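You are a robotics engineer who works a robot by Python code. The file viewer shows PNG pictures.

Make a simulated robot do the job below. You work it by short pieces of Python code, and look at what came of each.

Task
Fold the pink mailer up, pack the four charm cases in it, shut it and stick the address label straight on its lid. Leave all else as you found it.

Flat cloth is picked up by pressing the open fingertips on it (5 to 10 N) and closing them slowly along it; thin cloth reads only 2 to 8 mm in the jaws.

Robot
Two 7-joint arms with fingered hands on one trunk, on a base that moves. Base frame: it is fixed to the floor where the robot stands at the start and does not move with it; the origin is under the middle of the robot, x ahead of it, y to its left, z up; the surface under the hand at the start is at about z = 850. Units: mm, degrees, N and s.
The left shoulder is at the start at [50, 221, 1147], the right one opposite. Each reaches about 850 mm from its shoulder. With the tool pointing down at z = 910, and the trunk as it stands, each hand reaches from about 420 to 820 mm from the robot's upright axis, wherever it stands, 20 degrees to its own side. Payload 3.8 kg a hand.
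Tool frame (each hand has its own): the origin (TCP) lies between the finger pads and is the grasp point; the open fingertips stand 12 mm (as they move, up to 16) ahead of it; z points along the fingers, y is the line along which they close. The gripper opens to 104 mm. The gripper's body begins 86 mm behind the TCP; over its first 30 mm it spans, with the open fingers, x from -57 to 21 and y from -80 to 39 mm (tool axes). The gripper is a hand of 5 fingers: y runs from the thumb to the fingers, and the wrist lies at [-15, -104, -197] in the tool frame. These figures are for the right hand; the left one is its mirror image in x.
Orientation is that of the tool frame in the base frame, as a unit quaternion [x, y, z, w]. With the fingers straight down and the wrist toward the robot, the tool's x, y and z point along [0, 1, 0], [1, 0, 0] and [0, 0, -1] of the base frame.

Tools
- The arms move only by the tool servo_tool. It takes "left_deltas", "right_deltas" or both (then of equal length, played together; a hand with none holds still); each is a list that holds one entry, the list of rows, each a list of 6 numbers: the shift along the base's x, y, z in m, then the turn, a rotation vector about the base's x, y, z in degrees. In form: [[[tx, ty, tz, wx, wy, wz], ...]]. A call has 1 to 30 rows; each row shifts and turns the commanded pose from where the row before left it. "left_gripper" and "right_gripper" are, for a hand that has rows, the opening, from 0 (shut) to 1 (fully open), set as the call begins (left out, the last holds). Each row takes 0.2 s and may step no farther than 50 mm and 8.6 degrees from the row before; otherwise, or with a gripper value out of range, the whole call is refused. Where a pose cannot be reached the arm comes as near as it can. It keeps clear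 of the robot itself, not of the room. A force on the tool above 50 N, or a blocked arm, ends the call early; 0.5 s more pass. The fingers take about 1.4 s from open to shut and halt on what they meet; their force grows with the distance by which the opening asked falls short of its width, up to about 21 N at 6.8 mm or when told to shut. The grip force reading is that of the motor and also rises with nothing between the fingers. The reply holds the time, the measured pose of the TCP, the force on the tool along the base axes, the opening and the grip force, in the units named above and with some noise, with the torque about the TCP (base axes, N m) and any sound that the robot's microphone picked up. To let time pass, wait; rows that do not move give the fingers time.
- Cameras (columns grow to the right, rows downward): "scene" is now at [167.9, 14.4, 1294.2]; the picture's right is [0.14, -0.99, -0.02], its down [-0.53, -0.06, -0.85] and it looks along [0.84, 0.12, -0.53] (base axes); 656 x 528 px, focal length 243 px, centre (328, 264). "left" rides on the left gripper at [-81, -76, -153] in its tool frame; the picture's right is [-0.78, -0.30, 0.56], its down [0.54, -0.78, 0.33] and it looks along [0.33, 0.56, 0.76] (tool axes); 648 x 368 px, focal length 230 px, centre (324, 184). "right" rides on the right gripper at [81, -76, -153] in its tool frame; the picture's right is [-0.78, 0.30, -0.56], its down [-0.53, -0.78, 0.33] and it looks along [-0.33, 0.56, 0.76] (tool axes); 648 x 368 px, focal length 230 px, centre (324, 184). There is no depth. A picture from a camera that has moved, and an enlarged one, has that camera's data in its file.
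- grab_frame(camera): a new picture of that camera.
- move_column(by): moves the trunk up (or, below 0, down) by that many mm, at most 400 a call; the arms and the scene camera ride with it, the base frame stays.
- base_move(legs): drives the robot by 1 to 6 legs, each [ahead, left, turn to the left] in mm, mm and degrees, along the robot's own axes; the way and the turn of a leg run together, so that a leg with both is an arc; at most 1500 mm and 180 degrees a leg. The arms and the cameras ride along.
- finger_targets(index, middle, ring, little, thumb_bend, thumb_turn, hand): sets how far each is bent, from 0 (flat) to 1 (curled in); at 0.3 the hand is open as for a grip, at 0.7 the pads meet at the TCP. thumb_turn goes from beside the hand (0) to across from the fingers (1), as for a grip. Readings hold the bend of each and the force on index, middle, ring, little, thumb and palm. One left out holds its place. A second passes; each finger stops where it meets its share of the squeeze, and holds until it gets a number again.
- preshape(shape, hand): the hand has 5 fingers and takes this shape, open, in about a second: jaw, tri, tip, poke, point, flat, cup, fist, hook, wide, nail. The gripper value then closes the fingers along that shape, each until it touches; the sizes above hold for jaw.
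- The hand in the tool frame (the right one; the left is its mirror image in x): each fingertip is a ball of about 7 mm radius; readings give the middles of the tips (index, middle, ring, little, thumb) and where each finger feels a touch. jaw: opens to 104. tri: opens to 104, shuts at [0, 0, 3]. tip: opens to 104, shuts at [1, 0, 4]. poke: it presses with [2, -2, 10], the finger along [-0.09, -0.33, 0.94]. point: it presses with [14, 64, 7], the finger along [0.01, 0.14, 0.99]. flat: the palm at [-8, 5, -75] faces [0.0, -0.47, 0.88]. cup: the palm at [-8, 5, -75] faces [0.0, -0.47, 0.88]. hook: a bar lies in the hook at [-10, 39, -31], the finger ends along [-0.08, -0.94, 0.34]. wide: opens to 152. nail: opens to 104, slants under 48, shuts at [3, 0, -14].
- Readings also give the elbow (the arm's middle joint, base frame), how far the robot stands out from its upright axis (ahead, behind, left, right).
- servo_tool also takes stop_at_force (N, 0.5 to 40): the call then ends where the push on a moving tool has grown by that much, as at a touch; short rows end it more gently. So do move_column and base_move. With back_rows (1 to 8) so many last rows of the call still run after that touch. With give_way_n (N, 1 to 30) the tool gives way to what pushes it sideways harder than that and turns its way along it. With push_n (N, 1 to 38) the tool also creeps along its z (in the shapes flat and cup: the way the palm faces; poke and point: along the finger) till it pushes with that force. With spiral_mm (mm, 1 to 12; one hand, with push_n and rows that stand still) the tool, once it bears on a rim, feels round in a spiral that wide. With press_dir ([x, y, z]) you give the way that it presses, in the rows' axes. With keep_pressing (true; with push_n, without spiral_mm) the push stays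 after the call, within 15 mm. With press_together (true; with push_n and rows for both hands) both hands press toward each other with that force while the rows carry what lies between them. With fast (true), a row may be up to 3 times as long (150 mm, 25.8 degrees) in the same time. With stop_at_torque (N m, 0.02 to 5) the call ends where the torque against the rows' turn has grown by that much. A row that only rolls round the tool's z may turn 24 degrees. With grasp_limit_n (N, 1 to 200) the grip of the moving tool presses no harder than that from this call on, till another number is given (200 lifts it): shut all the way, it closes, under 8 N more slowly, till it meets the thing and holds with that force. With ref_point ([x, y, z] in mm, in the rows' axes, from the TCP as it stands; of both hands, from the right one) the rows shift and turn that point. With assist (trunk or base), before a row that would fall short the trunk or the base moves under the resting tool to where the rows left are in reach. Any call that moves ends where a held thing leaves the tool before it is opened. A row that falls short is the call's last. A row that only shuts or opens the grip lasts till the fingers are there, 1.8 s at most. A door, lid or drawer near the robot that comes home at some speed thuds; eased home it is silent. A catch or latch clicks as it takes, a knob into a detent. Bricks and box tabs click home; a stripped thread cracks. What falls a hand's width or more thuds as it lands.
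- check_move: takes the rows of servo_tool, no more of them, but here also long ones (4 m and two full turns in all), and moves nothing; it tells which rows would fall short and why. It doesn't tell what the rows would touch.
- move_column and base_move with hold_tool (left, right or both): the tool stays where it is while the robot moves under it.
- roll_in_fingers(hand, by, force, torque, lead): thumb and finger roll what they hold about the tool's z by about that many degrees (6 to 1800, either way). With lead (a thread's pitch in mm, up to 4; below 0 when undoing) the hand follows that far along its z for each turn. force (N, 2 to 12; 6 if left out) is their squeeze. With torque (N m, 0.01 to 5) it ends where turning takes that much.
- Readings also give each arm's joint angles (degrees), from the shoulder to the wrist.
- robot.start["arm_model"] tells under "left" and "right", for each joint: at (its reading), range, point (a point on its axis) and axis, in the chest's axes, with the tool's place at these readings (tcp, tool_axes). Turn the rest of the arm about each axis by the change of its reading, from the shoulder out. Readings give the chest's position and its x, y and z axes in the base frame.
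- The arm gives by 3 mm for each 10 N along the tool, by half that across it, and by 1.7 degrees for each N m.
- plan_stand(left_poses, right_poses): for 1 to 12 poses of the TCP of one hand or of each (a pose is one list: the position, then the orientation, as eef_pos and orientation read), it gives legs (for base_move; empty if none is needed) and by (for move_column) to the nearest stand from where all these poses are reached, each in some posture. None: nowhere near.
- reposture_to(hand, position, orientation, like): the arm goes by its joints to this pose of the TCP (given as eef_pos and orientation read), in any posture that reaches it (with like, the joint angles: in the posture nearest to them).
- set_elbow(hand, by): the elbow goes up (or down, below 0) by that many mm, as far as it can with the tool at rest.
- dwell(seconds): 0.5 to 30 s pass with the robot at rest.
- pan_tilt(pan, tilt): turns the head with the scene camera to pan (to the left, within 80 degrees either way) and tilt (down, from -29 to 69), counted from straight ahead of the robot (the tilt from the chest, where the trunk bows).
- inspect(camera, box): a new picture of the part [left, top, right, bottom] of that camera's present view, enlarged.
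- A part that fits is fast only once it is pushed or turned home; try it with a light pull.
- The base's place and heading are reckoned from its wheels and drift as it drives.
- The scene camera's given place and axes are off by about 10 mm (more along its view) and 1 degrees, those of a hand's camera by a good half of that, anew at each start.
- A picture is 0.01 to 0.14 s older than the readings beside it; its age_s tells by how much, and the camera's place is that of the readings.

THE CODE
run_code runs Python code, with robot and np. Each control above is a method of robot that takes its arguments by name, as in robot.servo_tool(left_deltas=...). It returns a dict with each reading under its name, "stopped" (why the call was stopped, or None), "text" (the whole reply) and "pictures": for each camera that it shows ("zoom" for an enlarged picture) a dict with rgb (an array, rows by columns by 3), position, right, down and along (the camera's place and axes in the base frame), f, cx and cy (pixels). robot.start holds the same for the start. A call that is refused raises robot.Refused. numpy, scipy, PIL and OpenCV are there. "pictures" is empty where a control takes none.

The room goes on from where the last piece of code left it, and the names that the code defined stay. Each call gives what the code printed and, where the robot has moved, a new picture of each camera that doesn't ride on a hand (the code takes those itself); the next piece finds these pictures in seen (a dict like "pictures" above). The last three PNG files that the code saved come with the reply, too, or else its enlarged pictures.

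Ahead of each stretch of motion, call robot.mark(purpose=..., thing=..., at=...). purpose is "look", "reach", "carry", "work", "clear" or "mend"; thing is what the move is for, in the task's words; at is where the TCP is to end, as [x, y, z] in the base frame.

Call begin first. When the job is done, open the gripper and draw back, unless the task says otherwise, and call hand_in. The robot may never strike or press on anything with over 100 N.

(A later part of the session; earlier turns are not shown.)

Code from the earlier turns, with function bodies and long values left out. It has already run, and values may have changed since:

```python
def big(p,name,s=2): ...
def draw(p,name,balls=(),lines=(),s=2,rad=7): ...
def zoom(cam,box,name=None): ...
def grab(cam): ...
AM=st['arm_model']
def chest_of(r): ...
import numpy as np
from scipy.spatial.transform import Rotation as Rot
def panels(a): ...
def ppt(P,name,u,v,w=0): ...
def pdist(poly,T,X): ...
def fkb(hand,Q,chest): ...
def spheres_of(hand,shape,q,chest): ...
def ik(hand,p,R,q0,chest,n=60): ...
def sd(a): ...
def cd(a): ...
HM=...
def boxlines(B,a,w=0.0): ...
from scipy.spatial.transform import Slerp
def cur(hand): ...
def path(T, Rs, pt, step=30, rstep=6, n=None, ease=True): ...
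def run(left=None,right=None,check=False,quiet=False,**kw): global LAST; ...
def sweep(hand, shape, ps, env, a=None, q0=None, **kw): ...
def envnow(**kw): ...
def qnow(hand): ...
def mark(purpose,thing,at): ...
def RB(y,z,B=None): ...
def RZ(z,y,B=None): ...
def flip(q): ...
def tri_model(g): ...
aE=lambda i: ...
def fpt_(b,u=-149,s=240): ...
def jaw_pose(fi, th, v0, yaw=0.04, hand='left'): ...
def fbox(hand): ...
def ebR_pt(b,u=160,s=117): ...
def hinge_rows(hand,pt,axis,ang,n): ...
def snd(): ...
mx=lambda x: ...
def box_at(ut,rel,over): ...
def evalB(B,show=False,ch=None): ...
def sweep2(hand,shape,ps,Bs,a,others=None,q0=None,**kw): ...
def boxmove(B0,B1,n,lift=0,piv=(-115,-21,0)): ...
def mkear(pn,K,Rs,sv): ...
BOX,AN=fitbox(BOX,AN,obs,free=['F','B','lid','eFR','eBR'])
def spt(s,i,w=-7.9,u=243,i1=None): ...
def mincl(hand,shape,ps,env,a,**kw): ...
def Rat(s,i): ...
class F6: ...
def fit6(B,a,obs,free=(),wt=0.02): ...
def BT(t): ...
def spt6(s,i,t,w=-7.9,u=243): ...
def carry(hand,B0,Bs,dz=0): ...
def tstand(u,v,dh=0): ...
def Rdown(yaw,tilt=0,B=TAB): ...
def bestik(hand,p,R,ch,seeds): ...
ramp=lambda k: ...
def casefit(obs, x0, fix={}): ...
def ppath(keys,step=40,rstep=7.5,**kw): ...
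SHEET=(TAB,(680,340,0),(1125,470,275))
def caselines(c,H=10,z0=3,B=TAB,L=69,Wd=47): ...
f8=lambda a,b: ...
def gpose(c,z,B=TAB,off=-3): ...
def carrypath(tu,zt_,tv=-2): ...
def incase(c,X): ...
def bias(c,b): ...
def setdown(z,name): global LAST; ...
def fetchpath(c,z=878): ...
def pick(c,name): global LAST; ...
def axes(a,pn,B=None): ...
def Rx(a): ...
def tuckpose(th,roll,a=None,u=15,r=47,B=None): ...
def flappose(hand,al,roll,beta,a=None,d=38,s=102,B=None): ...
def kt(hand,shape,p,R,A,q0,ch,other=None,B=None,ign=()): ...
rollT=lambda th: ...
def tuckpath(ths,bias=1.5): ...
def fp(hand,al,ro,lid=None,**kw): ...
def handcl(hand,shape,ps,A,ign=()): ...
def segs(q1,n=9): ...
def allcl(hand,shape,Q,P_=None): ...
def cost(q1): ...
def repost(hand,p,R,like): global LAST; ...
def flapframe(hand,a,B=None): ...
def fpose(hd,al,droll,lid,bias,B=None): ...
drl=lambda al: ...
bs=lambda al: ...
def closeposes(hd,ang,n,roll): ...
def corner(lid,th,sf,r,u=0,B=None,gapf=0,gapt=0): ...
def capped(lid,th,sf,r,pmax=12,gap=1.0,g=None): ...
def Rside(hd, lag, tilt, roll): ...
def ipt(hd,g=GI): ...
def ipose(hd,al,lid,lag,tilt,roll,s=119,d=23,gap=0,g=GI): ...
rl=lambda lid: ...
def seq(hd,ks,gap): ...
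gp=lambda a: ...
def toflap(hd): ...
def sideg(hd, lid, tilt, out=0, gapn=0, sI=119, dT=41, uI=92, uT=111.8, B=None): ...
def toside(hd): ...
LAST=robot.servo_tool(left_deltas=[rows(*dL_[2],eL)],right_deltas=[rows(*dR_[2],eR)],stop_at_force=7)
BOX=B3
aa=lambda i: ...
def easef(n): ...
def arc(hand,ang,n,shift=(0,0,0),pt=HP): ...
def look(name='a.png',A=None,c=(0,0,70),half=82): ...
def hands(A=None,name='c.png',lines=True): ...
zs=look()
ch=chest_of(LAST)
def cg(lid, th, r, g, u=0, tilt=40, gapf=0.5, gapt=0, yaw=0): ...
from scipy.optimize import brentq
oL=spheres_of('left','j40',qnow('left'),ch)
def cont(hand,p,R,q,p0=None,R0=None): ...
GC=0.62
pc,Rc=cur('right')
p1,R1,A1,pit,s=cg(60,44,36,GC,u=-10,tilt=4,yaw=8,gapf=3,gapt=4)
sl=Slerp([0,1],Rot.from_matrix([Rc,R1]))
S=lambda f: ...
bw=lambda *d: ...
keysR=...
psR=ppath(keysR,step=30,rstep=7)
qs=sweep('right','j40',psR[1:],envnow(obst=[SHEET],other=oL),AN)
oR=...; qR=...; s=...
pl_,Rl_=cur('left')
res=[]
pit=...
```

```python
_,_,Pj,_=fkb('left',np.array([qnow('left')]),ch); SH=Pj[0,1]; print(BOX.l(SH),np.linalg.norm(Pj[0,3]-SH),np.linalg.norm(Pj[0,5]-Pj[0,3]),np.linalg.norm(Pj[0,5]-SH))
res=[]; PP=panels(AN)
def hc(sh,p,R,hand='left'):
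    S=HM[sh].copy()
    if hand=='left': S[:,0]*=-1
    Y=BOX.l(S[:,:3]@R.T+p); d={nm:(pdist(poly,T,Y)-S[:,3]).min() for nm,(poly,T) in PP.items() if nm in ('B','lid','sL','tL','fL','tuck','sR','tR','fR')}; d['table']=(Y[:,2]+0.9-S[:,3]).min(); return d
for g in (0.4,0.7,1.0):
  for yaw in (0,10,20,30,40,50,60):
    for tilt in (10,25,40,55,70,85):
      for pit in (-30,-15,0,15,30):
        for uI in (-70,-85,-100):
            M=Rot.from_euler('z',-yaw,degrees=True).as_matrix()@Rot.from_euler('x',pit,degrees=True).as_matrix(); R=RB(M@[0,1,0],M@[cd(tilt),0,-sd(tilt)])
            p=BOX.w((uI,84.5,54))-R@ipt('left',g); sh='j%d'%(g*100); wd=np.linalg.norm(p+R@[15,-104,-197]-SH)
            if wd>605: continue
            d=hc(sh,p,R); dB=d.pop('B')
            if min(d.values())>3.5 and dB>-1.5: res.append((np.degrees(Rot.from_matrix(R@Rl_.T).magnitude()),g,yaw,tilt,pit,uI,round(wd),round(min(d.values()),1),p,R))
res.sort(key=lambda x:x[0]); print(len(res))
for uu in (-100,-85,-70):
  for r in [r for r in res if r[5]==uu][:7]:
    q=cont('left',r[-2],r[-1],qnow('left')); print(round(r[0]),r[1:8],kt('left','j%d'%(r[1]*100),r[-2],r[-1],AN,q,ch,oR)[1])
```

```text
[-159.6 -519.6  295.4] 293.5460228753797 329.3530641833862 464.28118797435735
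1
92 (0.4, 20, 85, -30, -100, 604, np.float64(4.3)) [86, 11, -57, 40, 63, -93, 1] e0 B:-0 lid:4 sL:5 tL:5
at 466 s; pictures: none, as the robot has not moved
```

```python
_,_,Pj,_=fkb('right',np.array([qnow('right')]),ch); SHR=Pj[0,1]; print(BOX.l(SHR))
pr0,Rr0=cur('right')
def stoppose(g,yaw,tilt,pit,uI,w=54,gap=1):
    M=Rot.from_euler('z',yaw,degrees=True).as_matrix()@Rot.from_euler('x',pit,degrees=True).as_matrix(); R=RB(M@[0,1,0],M@[-cd(tilt),0,-sd(tilt)])
    return BOX.w((uI,83.5+gap,w))-R@ipt('right',g),R
res=[]
for g in (0.4,0.7,1.0):
  for yaw in (0,10,20,30,40,50,60):
    for tilt in (10,25,40,55,70,85):
      for pit in (-30,-15,0,15,30):
        for uI in (70,85,100):
            p,R=stoppose(g,yaw,tilt,pit,uI); sh='j%d'%(g*100); wd=np.linalg.norm(p+R@[-15,-104,-197]-SHR)
            if wd>605: continue
            d=hc(sh,p,R,'right'); dB=d.pop('B')
            if min(d.values())>3.5 and dB>-1.5: res.append((np.degrees(Rot.from_matrix(R@Rr0.T).magnitude()),g,yaw,tilt,pit,uI,round(wd),round(float(min(d.values())),1),p,R))
res.sort(key=lambda x:x[0]); print(len(res))
for uu in (100,85,70):
  for r in [r for r in res if r[5]==uu][:7]:
    q=cont('right',r[-2],r[-1],qnow('right')); print(round(r[0]),r[1:8],kt('right','j%d'%(r[1]*100),r[-2],r[-1],AN,q,ch)[1])
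def cg(hd,lid,th,r,g,u=0,tilt=4,gapf=0.5,gapt=0,yaw=0):
    sg=1 if hd=='right' else -1
    A={**AN,'lid':lid,'tuck':th}; P=panels(A); T=ppt(P,'tuck',u,287.5+r,-8.3-gapt)
    a=np.array([6*sg,7+52*g,4.0]); b=np.array([-0.5*sg,-8-52*g,3.5]); n=-P['lid'][1][:3,2]; o=ppt(P,'lid',0,142,0)
    def mk(pit):
        M=Rot.from_euler('x',pit,degrees=True).as_matrix()@Rot.from_euler('z',yaw*sg,degrees=True).as_matrix(); y=M@[0,1,0]; z=M@[-sd(tilt)*sg,0,-cd(tilt)]; return np.stack([np.cross(y,z),y,z],1)
    f=lambda pit:(T+mk(pit)@(a-b)-o)@n-8.3-gapf
    pit=brentq(f,-35,75); R=mk(pit); I=T+R@(a-b)
    return BOX.w(T-R@b),BOX.R@R,A,pit,(I-o)@P['lid'][1][:3,1]
oR=spheres_of('right','j40',qnow('right'),ch)
for yaw in (0,10):
  q=qnow('left')
  for lid,th in ((60,44),(60,60),(60,80),(61,100),(65,104),(70,102)):
    p,R,A,pit,s=cg('left',lid,th,38,GC,u=10,tilt=4,yaw=yaw); q=cont('left',p,R,q); q,t=kt('left','j60',p,R,A,q,ch,oR); print('  ',lid,th,'pit %.0f s %.0f'%(pit,s),t)
```

```text
[ 280.8 -479.3  295.4]
34
45 (0.4, 40, 40, 15, 100, 578, 3.7) [59, 30, -40, 55, 117, -67, -29] e0 B:0 eBR:3 sR:4 lid:5
57 (0.4, 30, 40, 0, 100, 549, 4.0) [58, 35, -42, 67, 103, -63, -1] e0 B:-0 eBR:3 sR:4 lid:5
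57 (0.4, 50, 55, 0, 100, 587, 4.1) [71, 26, -47, 50, 98, -79, -22] e0 B:-0 lid:4 eBR:5 fR:6
59 (0.4, 40, 40, 0, 100, 586, 5.8) [66, 28, -44, 51, 107, -74, -14] e0 B:-0 eBR:5 sR:6 lid:6
62 (0.4, 30, 25, 0, 100, 575, 4.3) [57, 31, -40, 56, 117, -66, -7] e0 B:-0 eBR:4 sR:4 iR:6
71 (0.4, 40, 55, -15, 100, 585, 5.1) [75, 24, -49, 51, 89, -83, -2] e0 B:-1 lid:5 eBR:6 fR:7
71 (0.4, 30, 55, -15, 100, 558, 4.2) [70, 30, -48, 64, 85, -77, 12] e0 B:-0 lid:4 eBR:5 sR:5
57 (0.4, 50, 55, 0, 85, 587, 4.0) [72, 25, -48, 50, 98, -77, -21] e0 B:-0 lid:4 sR:7 eBR:10
65 (0.7, 40, 25, 0, 85, 602, 5.2) [65, 25, -42, 41, 118, -79, -16] e0 B:-0 lid:5 fR:8 eBR:9
72 (0.4, 50, 70, -15, 85, 586, 3.5) [79, 20, -53, 51, 81, -85, -12] e0 B:-0 lid:4 sR:7 tR:7
72 (0.7, 50, 55, -15, 85, 603, 3.6) [79, 19, -50, 40, 90, -89, -14] e0 B:-0 lid:4 fR:10 iR:14
73 (0.7, 40, 40, -15, 85, 592, 4.0) [72, 25, -47, 47, 100, -83, -1] e0 B:-0 lid:4 fR:9 eBR:10
76 (0.7, 30, 25, -15, 85, 569, 3.8) [61, 32, -43, 59, 109, -72, 12] e0 B:-0 lid:4 eBR:4 sR:4
77 (1.0, 40, 25, -15, 85, 596, 3.9) [68, 26, -44, 45, 110, -85, 1] e0 B:2 lid:4 eBR:5 sR:6
53 (1.0, 40, 25, 15, 70, 597, 3.9) [58, 26, -40, 44, 127, -75, -33] e0 B:0 table:3 lid:4 eBR:5
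72 (0.7, 50, 55, -15, 70, 604, 3.6) [80, 17, -51, 40, 90, -88, -13] e0 B:-0 lid:4 tR:15 sR:15
73 (0.7, 40, 40, -15, 70, 592, 3.9) [72, 23, -48, 47, 100, -82, 0] e0 B:-0 sR:4 tR:4 lid:4
77 (1.0, 40, 25, -15, 70, 595, 3.9) [68, 25, -45, 45, 110, -83, 2] e0 B:2 lid:4 eBR:11 fR:11
86 (1.0, 40, 55, -30, 70, 604, 3.9) [83, 16, -52, 40, 84, -95, 5] e0 B:2 lid:4 fR:16 eBR:17
   60 44 pit -10 s 105 [82, 26, -63, 104, 56, -97, 62] e0 lid:-4 tuck:-3 other:59 F:64
   60 60 pit -3 s 102 [77, 27, -61, 109, 47, -96, 63] e0 lid:-3 tuck:-3 F:54 other:59
   60 80 pit 3 s 95 [72, 28, -60, 113, 38, -94, 63] e0 lid:-3 tuck:-3 F:41 other:59
   61 100 pit 6 s 83 [69, 28, -60, 114, 33, -92, 62] e0 lid:-3 tuck:-2 F:30 other:60
   65 104 pit 10 s 81 [65, 29, -60, 117, 26, -90, 63] e0 lid:-3 tuck:-2 F:19 other:60
   70 102 pit 15 s 82 [60, 30, -60, 120, 18, -88, 63] e0 lid:-3 tuck:-2 F:7 other:59
   60 44 pit -9 s 107 [78, 26, -59, 104, 57, -94, 52] e0 tuck:-3 lid:-2 other:46 F:64
   60 60 pit -2 s 104 [75, 28, -59, 109, 49, -91, 53] e0 tuck:-3 lid:-2 other:46 F:54
   60 80 pit 4 s 97 [71, 29, -58, 113, 41, -88, 53] e0 tuck:-3 lid:-2 F:41 other:46
   61 100 pit 8 s 86 [68, 29, -58, 114, 36, -86, 53] e0 lid:-2 tuck:-2 F:30 other:47
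   65 104 pit 12 s 84 [64, 30, -58, 117, 29, -83, 53] e0 lid:-2 tuck:-2 F:19 other:47
   70 102 pit 17 s 85 [59, 31, -58, 121, 21, -81, 54] e0 lid:-2 tuck:-2 F:7 other:46
at 466 s; pictures: none, as the robot has not moved
```

```python
UC=28; CK=dict(u=UC,tilt=3,yaw=3)
pc,Rc=cur('left')
p1,R1,A1,pit,s=cg('left',60,44,38,GC,gapf=3,gapt=4,**CK)
sl=Slerp([0,1],Rot.from_matrix([Rc,R1])); S=lambda f:sl(f).as_matrix()
print(np.degrees(Rot.from_matrix(R1@Rc.T).magnitude()),BOX.l(pc),BOX.l(p1))
keysL=[(pc,Rc),(pc+bw(-18,0,16),S(0.05)),(BOX.w((-118,-36,165)),S(0.4)),(BOX.w((-55,-45,184)),S(0.78)),(p1+bw(-8,0,26),S(0.98))]
psL=ppath(keysL,step=32,rstep=7.5)
qs=sweep('left','j40',psL[1:],envnow(obst=[SHEET],other=oR),AN); print(np.round(qs[::2]).astype(int))
print([handcl('left','j40',[x],AN)[0] for x in psL[:6]])
run(psL,None,check=True)
from scipy.optimize import minimize
def cost(x):
    p,R=stoppose(0.4,x[0],x[1],x[2],x[3],x[4]); d=hc('j40',p,R,'right'); dB=d.pop('B'); wd=np.linalg.norm(p+R@[-15,-104,-197]-SHR)
    return -min(min(d.values()),7)+3*max(0,-dB-0.5)+0.3*max(0,wd-590)+0.05*x[3]+0.03*np.degrees(Rot.from_matrix(R@Rr0.T).magnitude())+0.5*max(0,x[4]-58)
o=minimize(cost,[45,45,5,95,54],method='Nelder-Mead',options=dict(maxfev=500)); print(o.x); pS,RS=stoppose(0.4,*o.x); print(hc('j40',pS,RS,'right'),RS.T@BOX.R@[0,-1,0]); XS=o.x
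```

```text
81.85899372997625 [-105.2  -28.   111.7] [ 30.4 -47.9 144.3]
left sweep 12 [('-ikerr', (-0.0, 11)), ('tuck', (13.3, 5)), ('lid', (13.6, 4)), ('fL', (14.6, 0)), ('sL', (33.5, 0)), ('tL', (33.5, 0))] q end [83, 23, -59, 102, 57, -99, 58]
[[ 27  52 -21 101 136 -39 -58]
 [ 38  65 -31 112 116 -29 -25]
 [ 51  66 -38 117  86 -39  13]
 [ 60  55 -39 119  68 -63  34]
 [ 71  40 -46 115  60 -86  46]
 [ 80  26 -56 106  56 -98  56]]
[('lid', (7.6, 0)), ('fL', (14.6, 0)), ('fL', (14.9, 0)), ('fL', (15.7, 0)), ('lid', (14.1, 0)), ('lid', (13.6, 0))]
rows 13 max step {'left': (np.float64(29.1), np.float64(7.2))}
['every row is in reach']
[46.5 47.6  5.9 88.8 37.7]
{'B': np.float64(0.22528129270395425), 'lid': np.float64(13.115740752986843), 'tuck': np.float64(136.15944320999293), 'fR': np.float64(15.529753271307564), 'sR': np.float64(6.999999896582121), 'tR': np.float64(18.34291081938712), 'fL': np.float64(186.2069021473118), 'sL': np.float64(195.0109327049717), 'tL': np.float64(191.36313347638526), 'table': np.float64(8.507918719395457)} [ 0.6 -0.7  0.4]
at 466 s; pictures: scene
```

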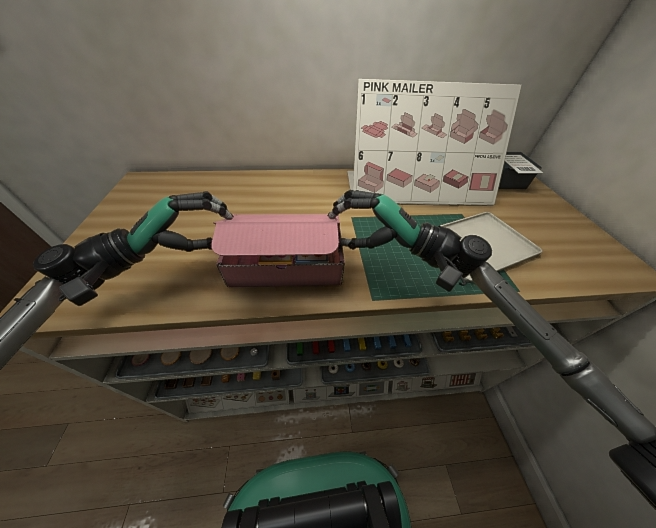

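```python
mark('reach','lid and tuck of the pink mailer',psL[-1][0])
run(psL,None,left_gripper=0.44)
zs=look(); pl,prr=hands()
```

```text
t 468.7 stopped None [('right_touch', [[7.1, 22.0, 4.0], None, None, None, None])]
  left tip(box) [ 33.1 -20.6 162.1] F [0.4, 0.2, 0.1] ff [0.0, 0.1, 0.0, 0.0, 0.1, 0.0] w 44.8 q [92, 27, -69, 102, 65, -92, 62]
  right tip(box) [ 94.6 -16.3 134. ] F [1.1, 0.7, 1.9] ff [2.5, 0.0, 0.0, 0.0, 0.1, 0.0] w 40.7 q [16, 41, -16, 108, 127, -32, -62]
  extra: ['right_touch: [[7.1, 22.0, 4.0], -, -, -, -]', "left joints allow a turn about the tool's z of: [140.0, -120.0]"]
at 469 s; pictures: scene, l.png, r.png, c.png
```

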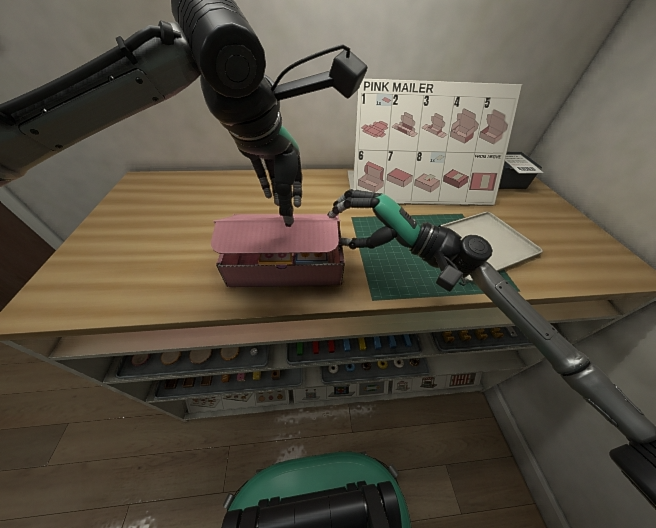

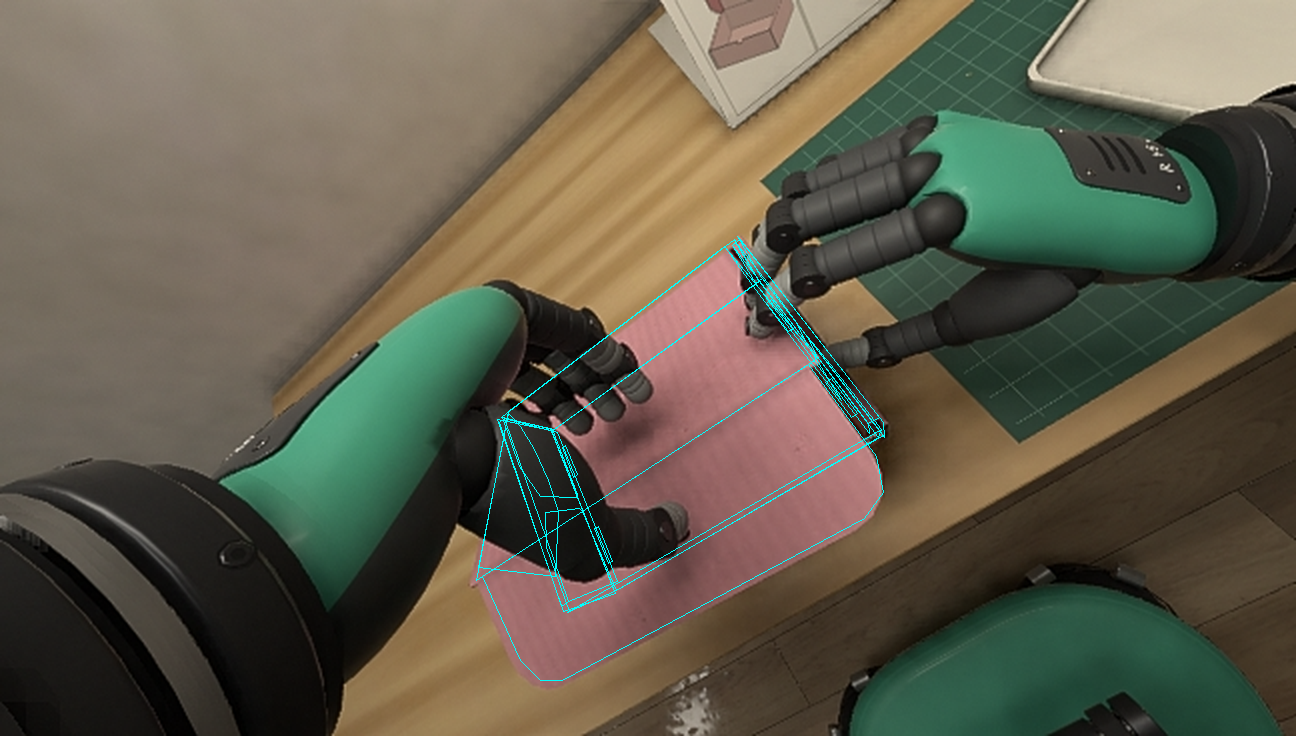

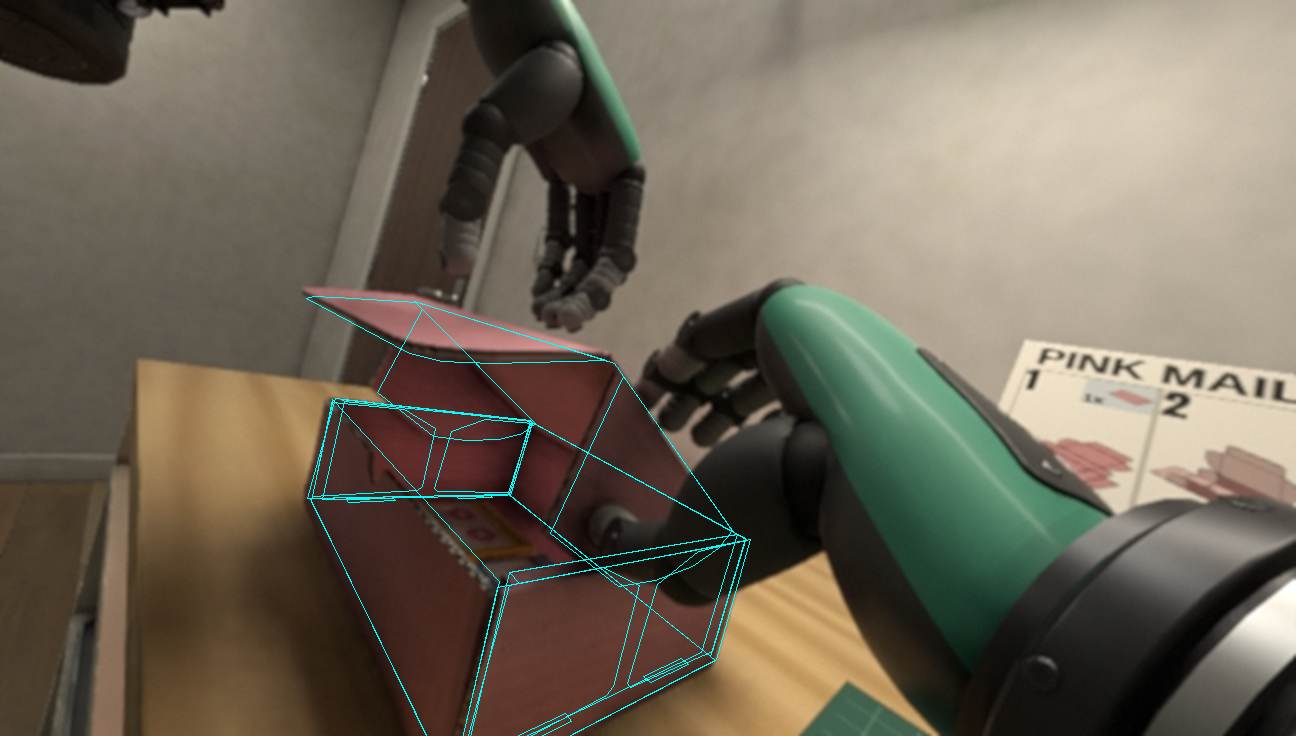

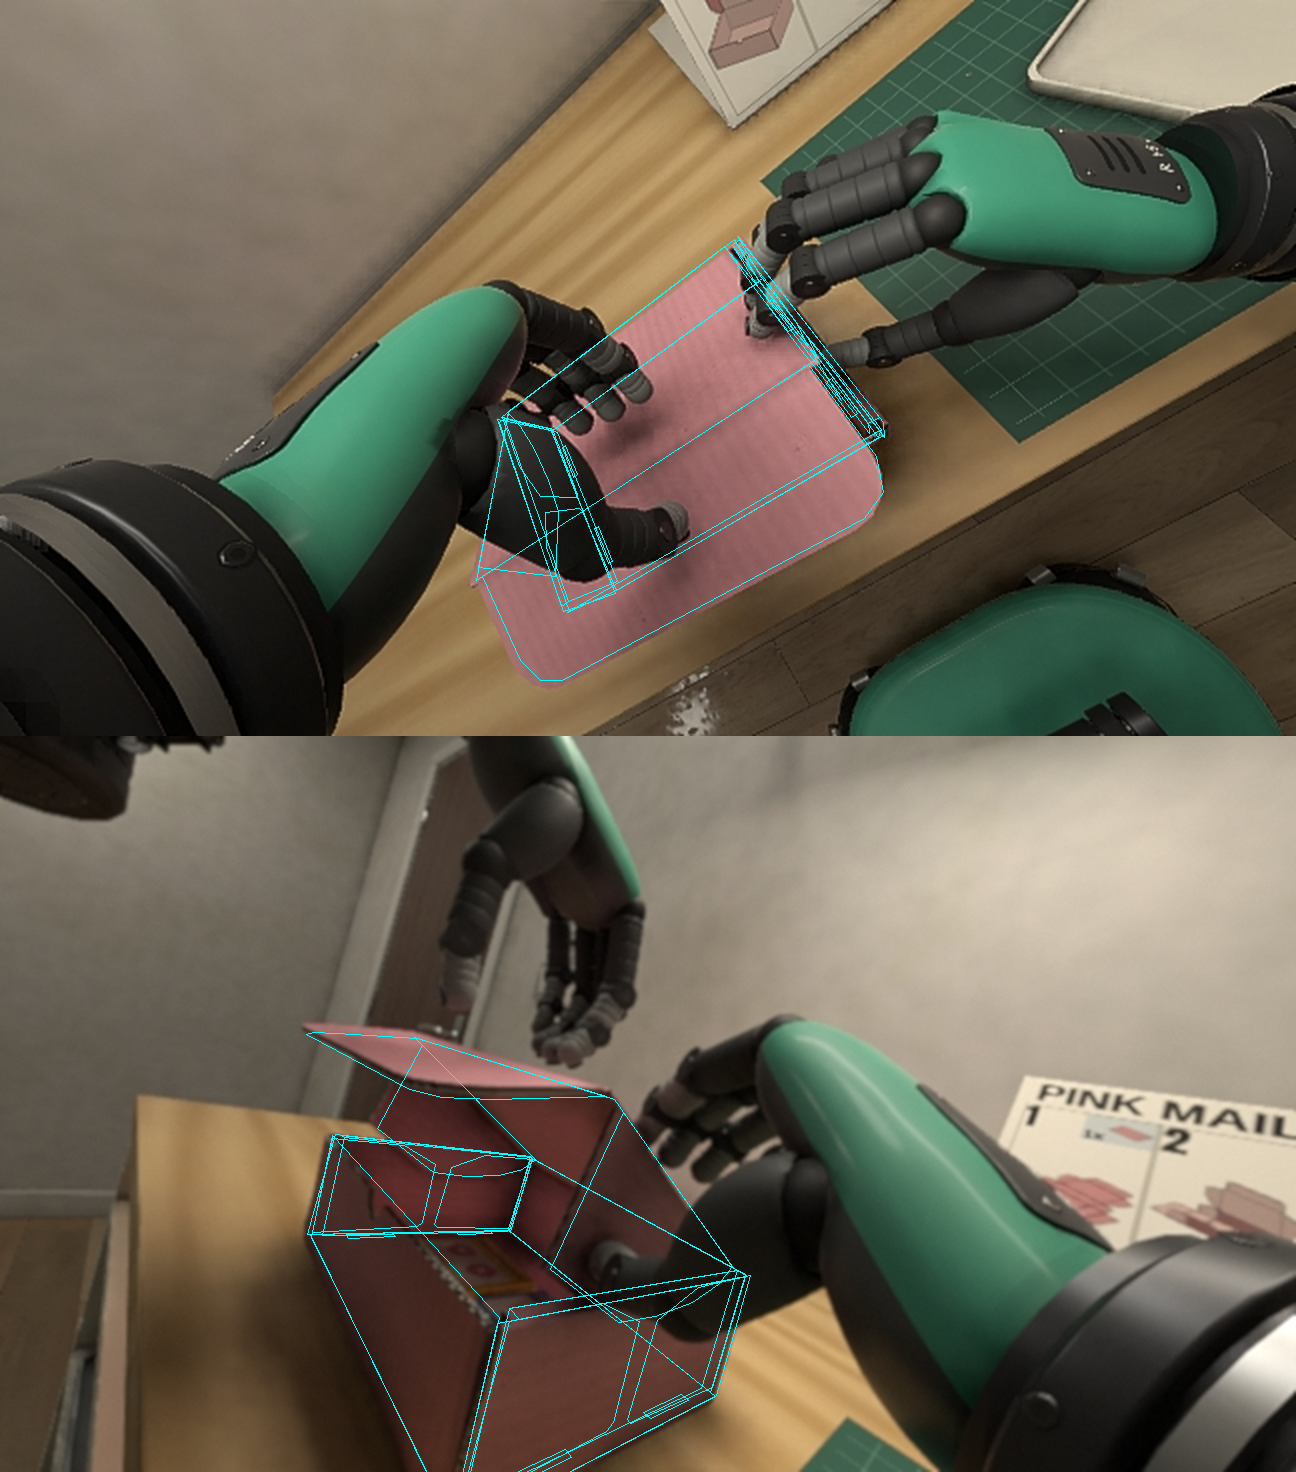

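```python
p1,R1,A1,pit,s=cg('left',60.5,50,38,GC,gapf=1.5,gapt=2,**CK)
ps=ppath([cur('left'),(p1,R1)],step=9)
mark('reach','lid and tuck of the pink mailer',p1)
run(ps,None,left_gripper=GC)
AN.update(lid=60.5,tuck=50)
prr=grab('right'); draw(prr,'r.png',lines=boxlines(BOX,AN))
# plan the right hand's way to the stop
pc,Rc=cur('right'); XS=[46,48,6,90,46]; pS,RS=stoppose(0.4,*XS,gap=2.5); print(hc('j40',pS,RS,'right'))
sl=Slerp([0,1],Rot.from_matrix([Rc,RS])); S=lambda f:sl(f).as_matrix(); ip=ipt('right',0.4)
print(BOX.l(pc+Rc@ip),BOX.l(pS+RS@ip),BOX.l(pS+RS@[0,-28,3.5]))
psR=path([pc+Rc@ip,pc+Rc@ip+bw(12,6,10),BOX.w((112,45,118)),BOX.w((102,94,84)),BOX.w((94,96,54)),pS+RS@ip],[Rc,S(.03),S(.45),S(.9),RS,RS],ip,step=[12,30,30,22,10],rstep=7)
oL=spheres_of('left','j60',qnow('left'),ch)
qs=sweep('right','j40',psR[1:],envnow(obst=[SHEET],other=oL),AN); print([handcl('right','j40',[x],AN)[0] for x in psR])
run(None,psR,check=True)
```

```text
t 470.4 stopped None [('left_touch', [None, None, None, None, [0.5, -37.8, 8.9]]), ('right_touch', [[6.6, 18.7, 5.3], None, None, None, None])]
  left tip(box) [ 34.7  -9.2 131. ] F [-0.9, 1.2, 1.4] ff [0.1, 0.1, 0.1, 0.0, 1.5, 0.0] w 65.6 q [89, 27, -72, 105, 59, -90, 65]
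  right tip(box) [ 93.4 -17.3 132. ] F [0.5, -1.2, 0.5] ff [0.8, 0.0, 0.0, 0.1, 0.0, 0.0] w 40.3 q [16, 41, -16, 108, 127, -32, -62]
  extra: ['left_touch: [-, -, -, -, [0.5, -37.8, 8.9]]', 'right_touch: [[6.6, 18.7, 5.3], -, -, -, -]', "left joints allow a turn about the tool's z of: [140.0, -120.0]"]
{'B': np.float64(1.538647212280047), 'lid': np.float64(9.250246201079477), 'tuck': np.float64(134.46350753042788), 'fR': np.float64(12.090566397142563), 'sR': np.float64(7.965211890574329), 'tR': np.float64(15.26860223861464), 'fL': np.float64(186.60408662853214), 'sL': np.float64(196.17172307317188), 'tL': np.float64(191.36226354523703), 'table': np.float64(16.948996205750767)}
[ 92.1 -16.  134.9] [90. 86. 46.] [133.   51.2  36.5]
right sweep 12 [('-ikerr', (-0.0, 11)), ('B', (1.5, 11)), ('sR', (8.0, 11)), ('lid', (9.3, 11)), ('fR', (10.5, 0)), ('eBR', (10.8, 11))] q end [67, 27, -46, 50, 107, -73, -25]
[('fR', (3.3, 0)), ('fR', (10.5, 0)), ('lid', (14.8, 0)), ('lid', (16.4, 0)), ('lid', (17.4, 0)), ('lid', (17.8, 0)), ('sR', (18.4, 0)), ('sR', (17.1, 0)), ('B', (15.6, 0)), ('B', (10.3, 0)), ('B', (11.2, 0)), ('B', (6.1, 0)), ('B', (1.5, 0))]
rows 13 max step {'right': (np.float64(20.2), np.float64(6.4))}
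['every row is in reach']
at 470 s; pictures: scene, r.png
```

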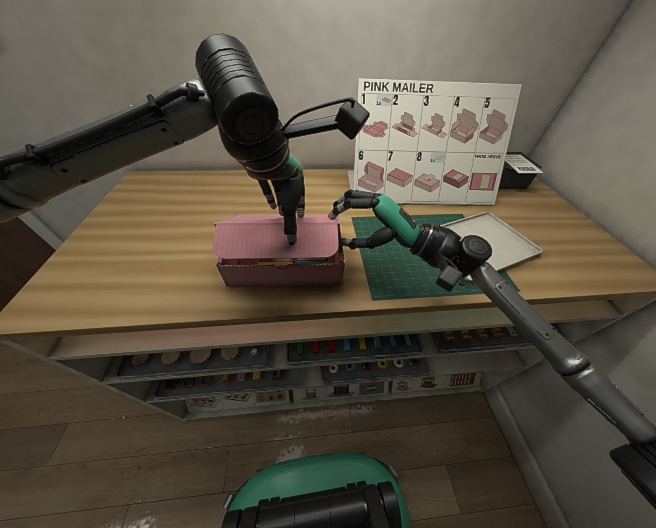

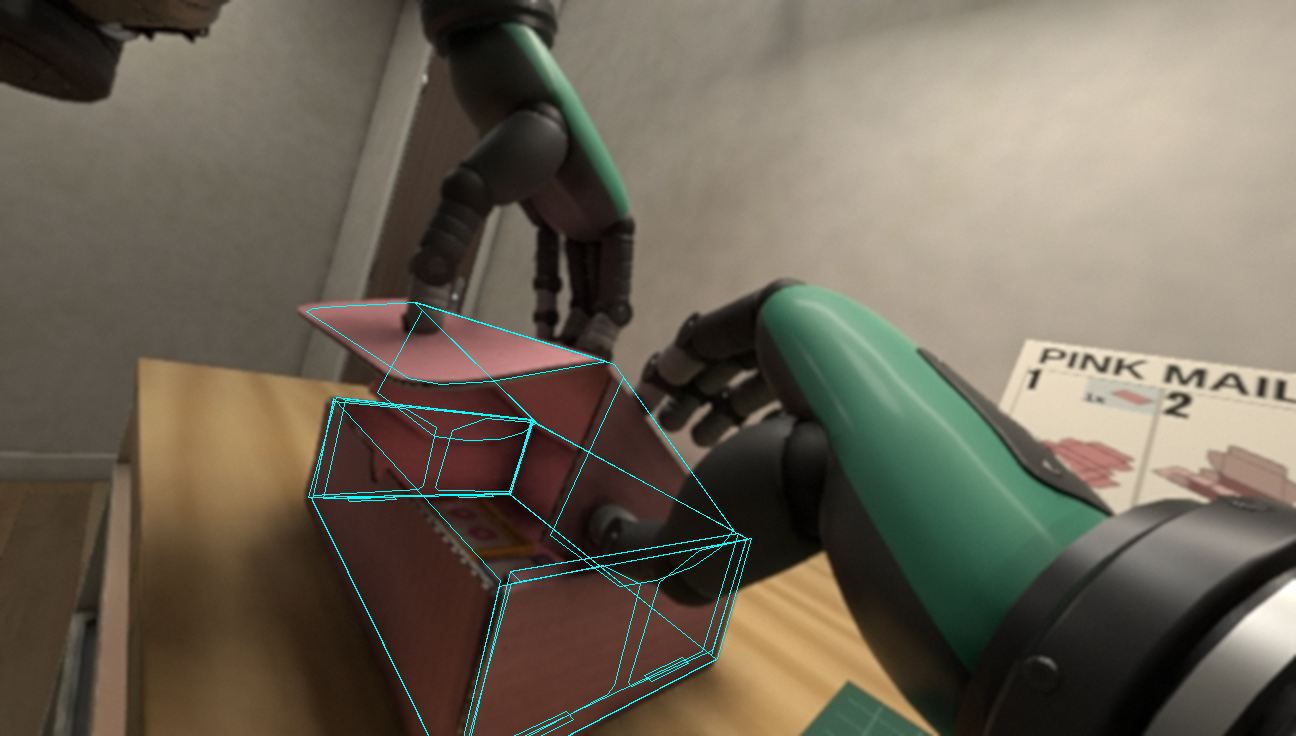

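```python
mark('reach','back wall of the pink mailer',psR[-1][0])
run(None,psR,right_gripper=0.43)
zs=look(); pl,prr=hands()
```

```text
t 473.6 stopped None [('left_touch', [None, None, None, None, [0.0, -36.8, 9.0]])]
  left tip(box) [ 35.1  -8.9 131.5] F [-0.1, -1.1, 1.4] ff [0.1, 0.0, 0.0, 0.1, 1.8, 0.0] w 67.4 q [89, 28, -72, 105, 59, -89, 65]
  right tip(box) [90.6 86.  45. ] F [-0.4, -0.3, -0.2] ff [0.0, 0.0, 0.0, 0.1, 0.1, 0.0] w 44.3 q [68, 28, -50, 50, 111, -71, -26]
  extra: ['left_touch: [-, -, -, -, [0.0, -36.8, 9.0]]', "right joints allow a turn about the tool's z of: [120.0, -20.0]"]
at 474 s; pictures: scene, l.png, r.png, c.png
```

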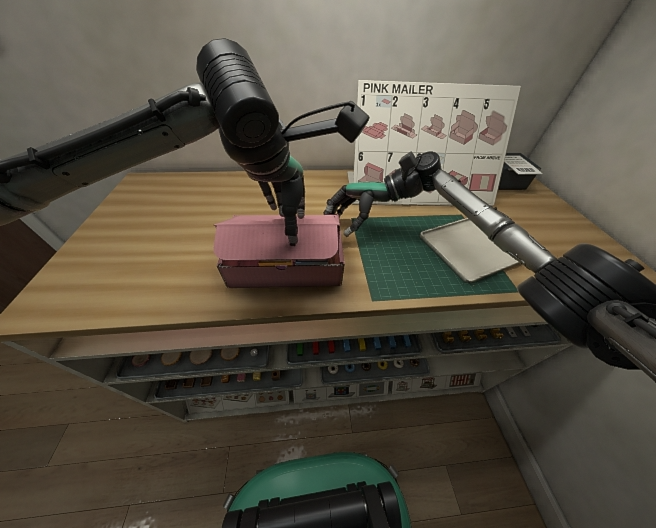

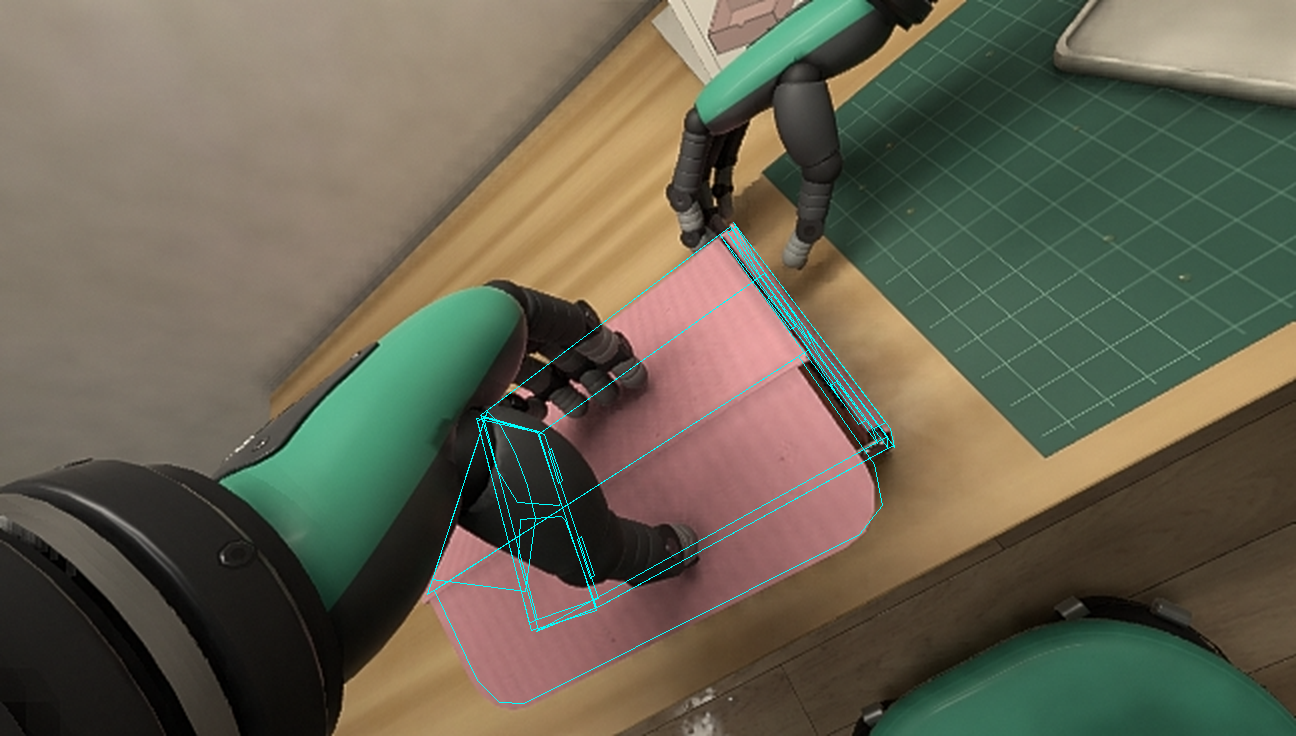

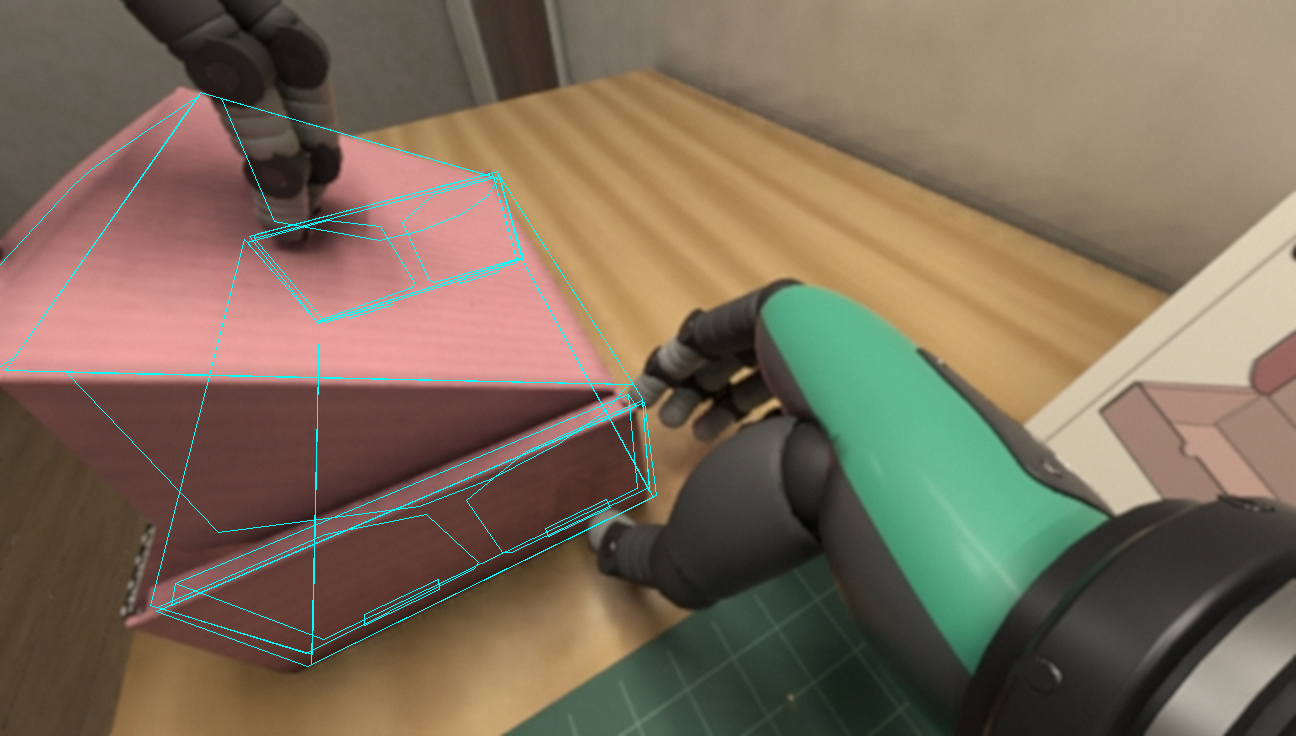

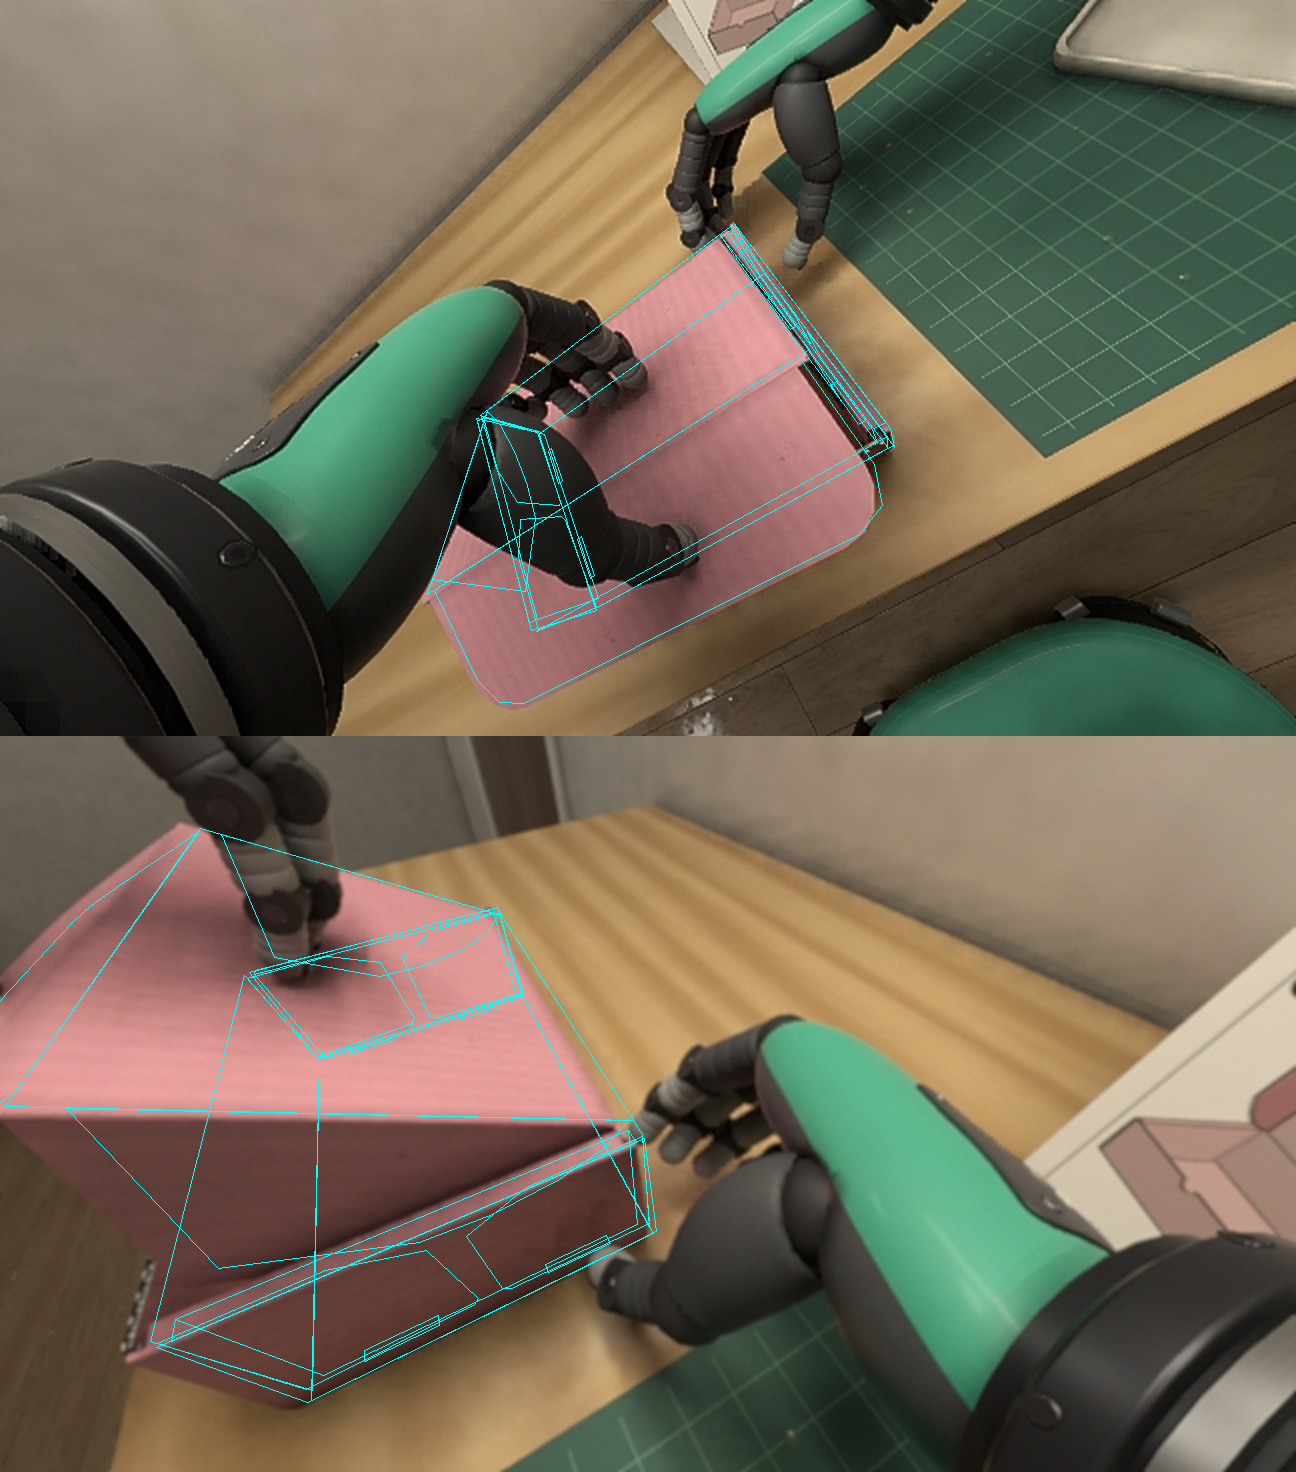

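```python
big(zs,'b.png'); zr=zoom('right',[0,140,380,356]); draw(zr,'r.png',lines=boxlines(BOX,AN))
```

```text
at 474 s; pictures: b.png, r.png
```

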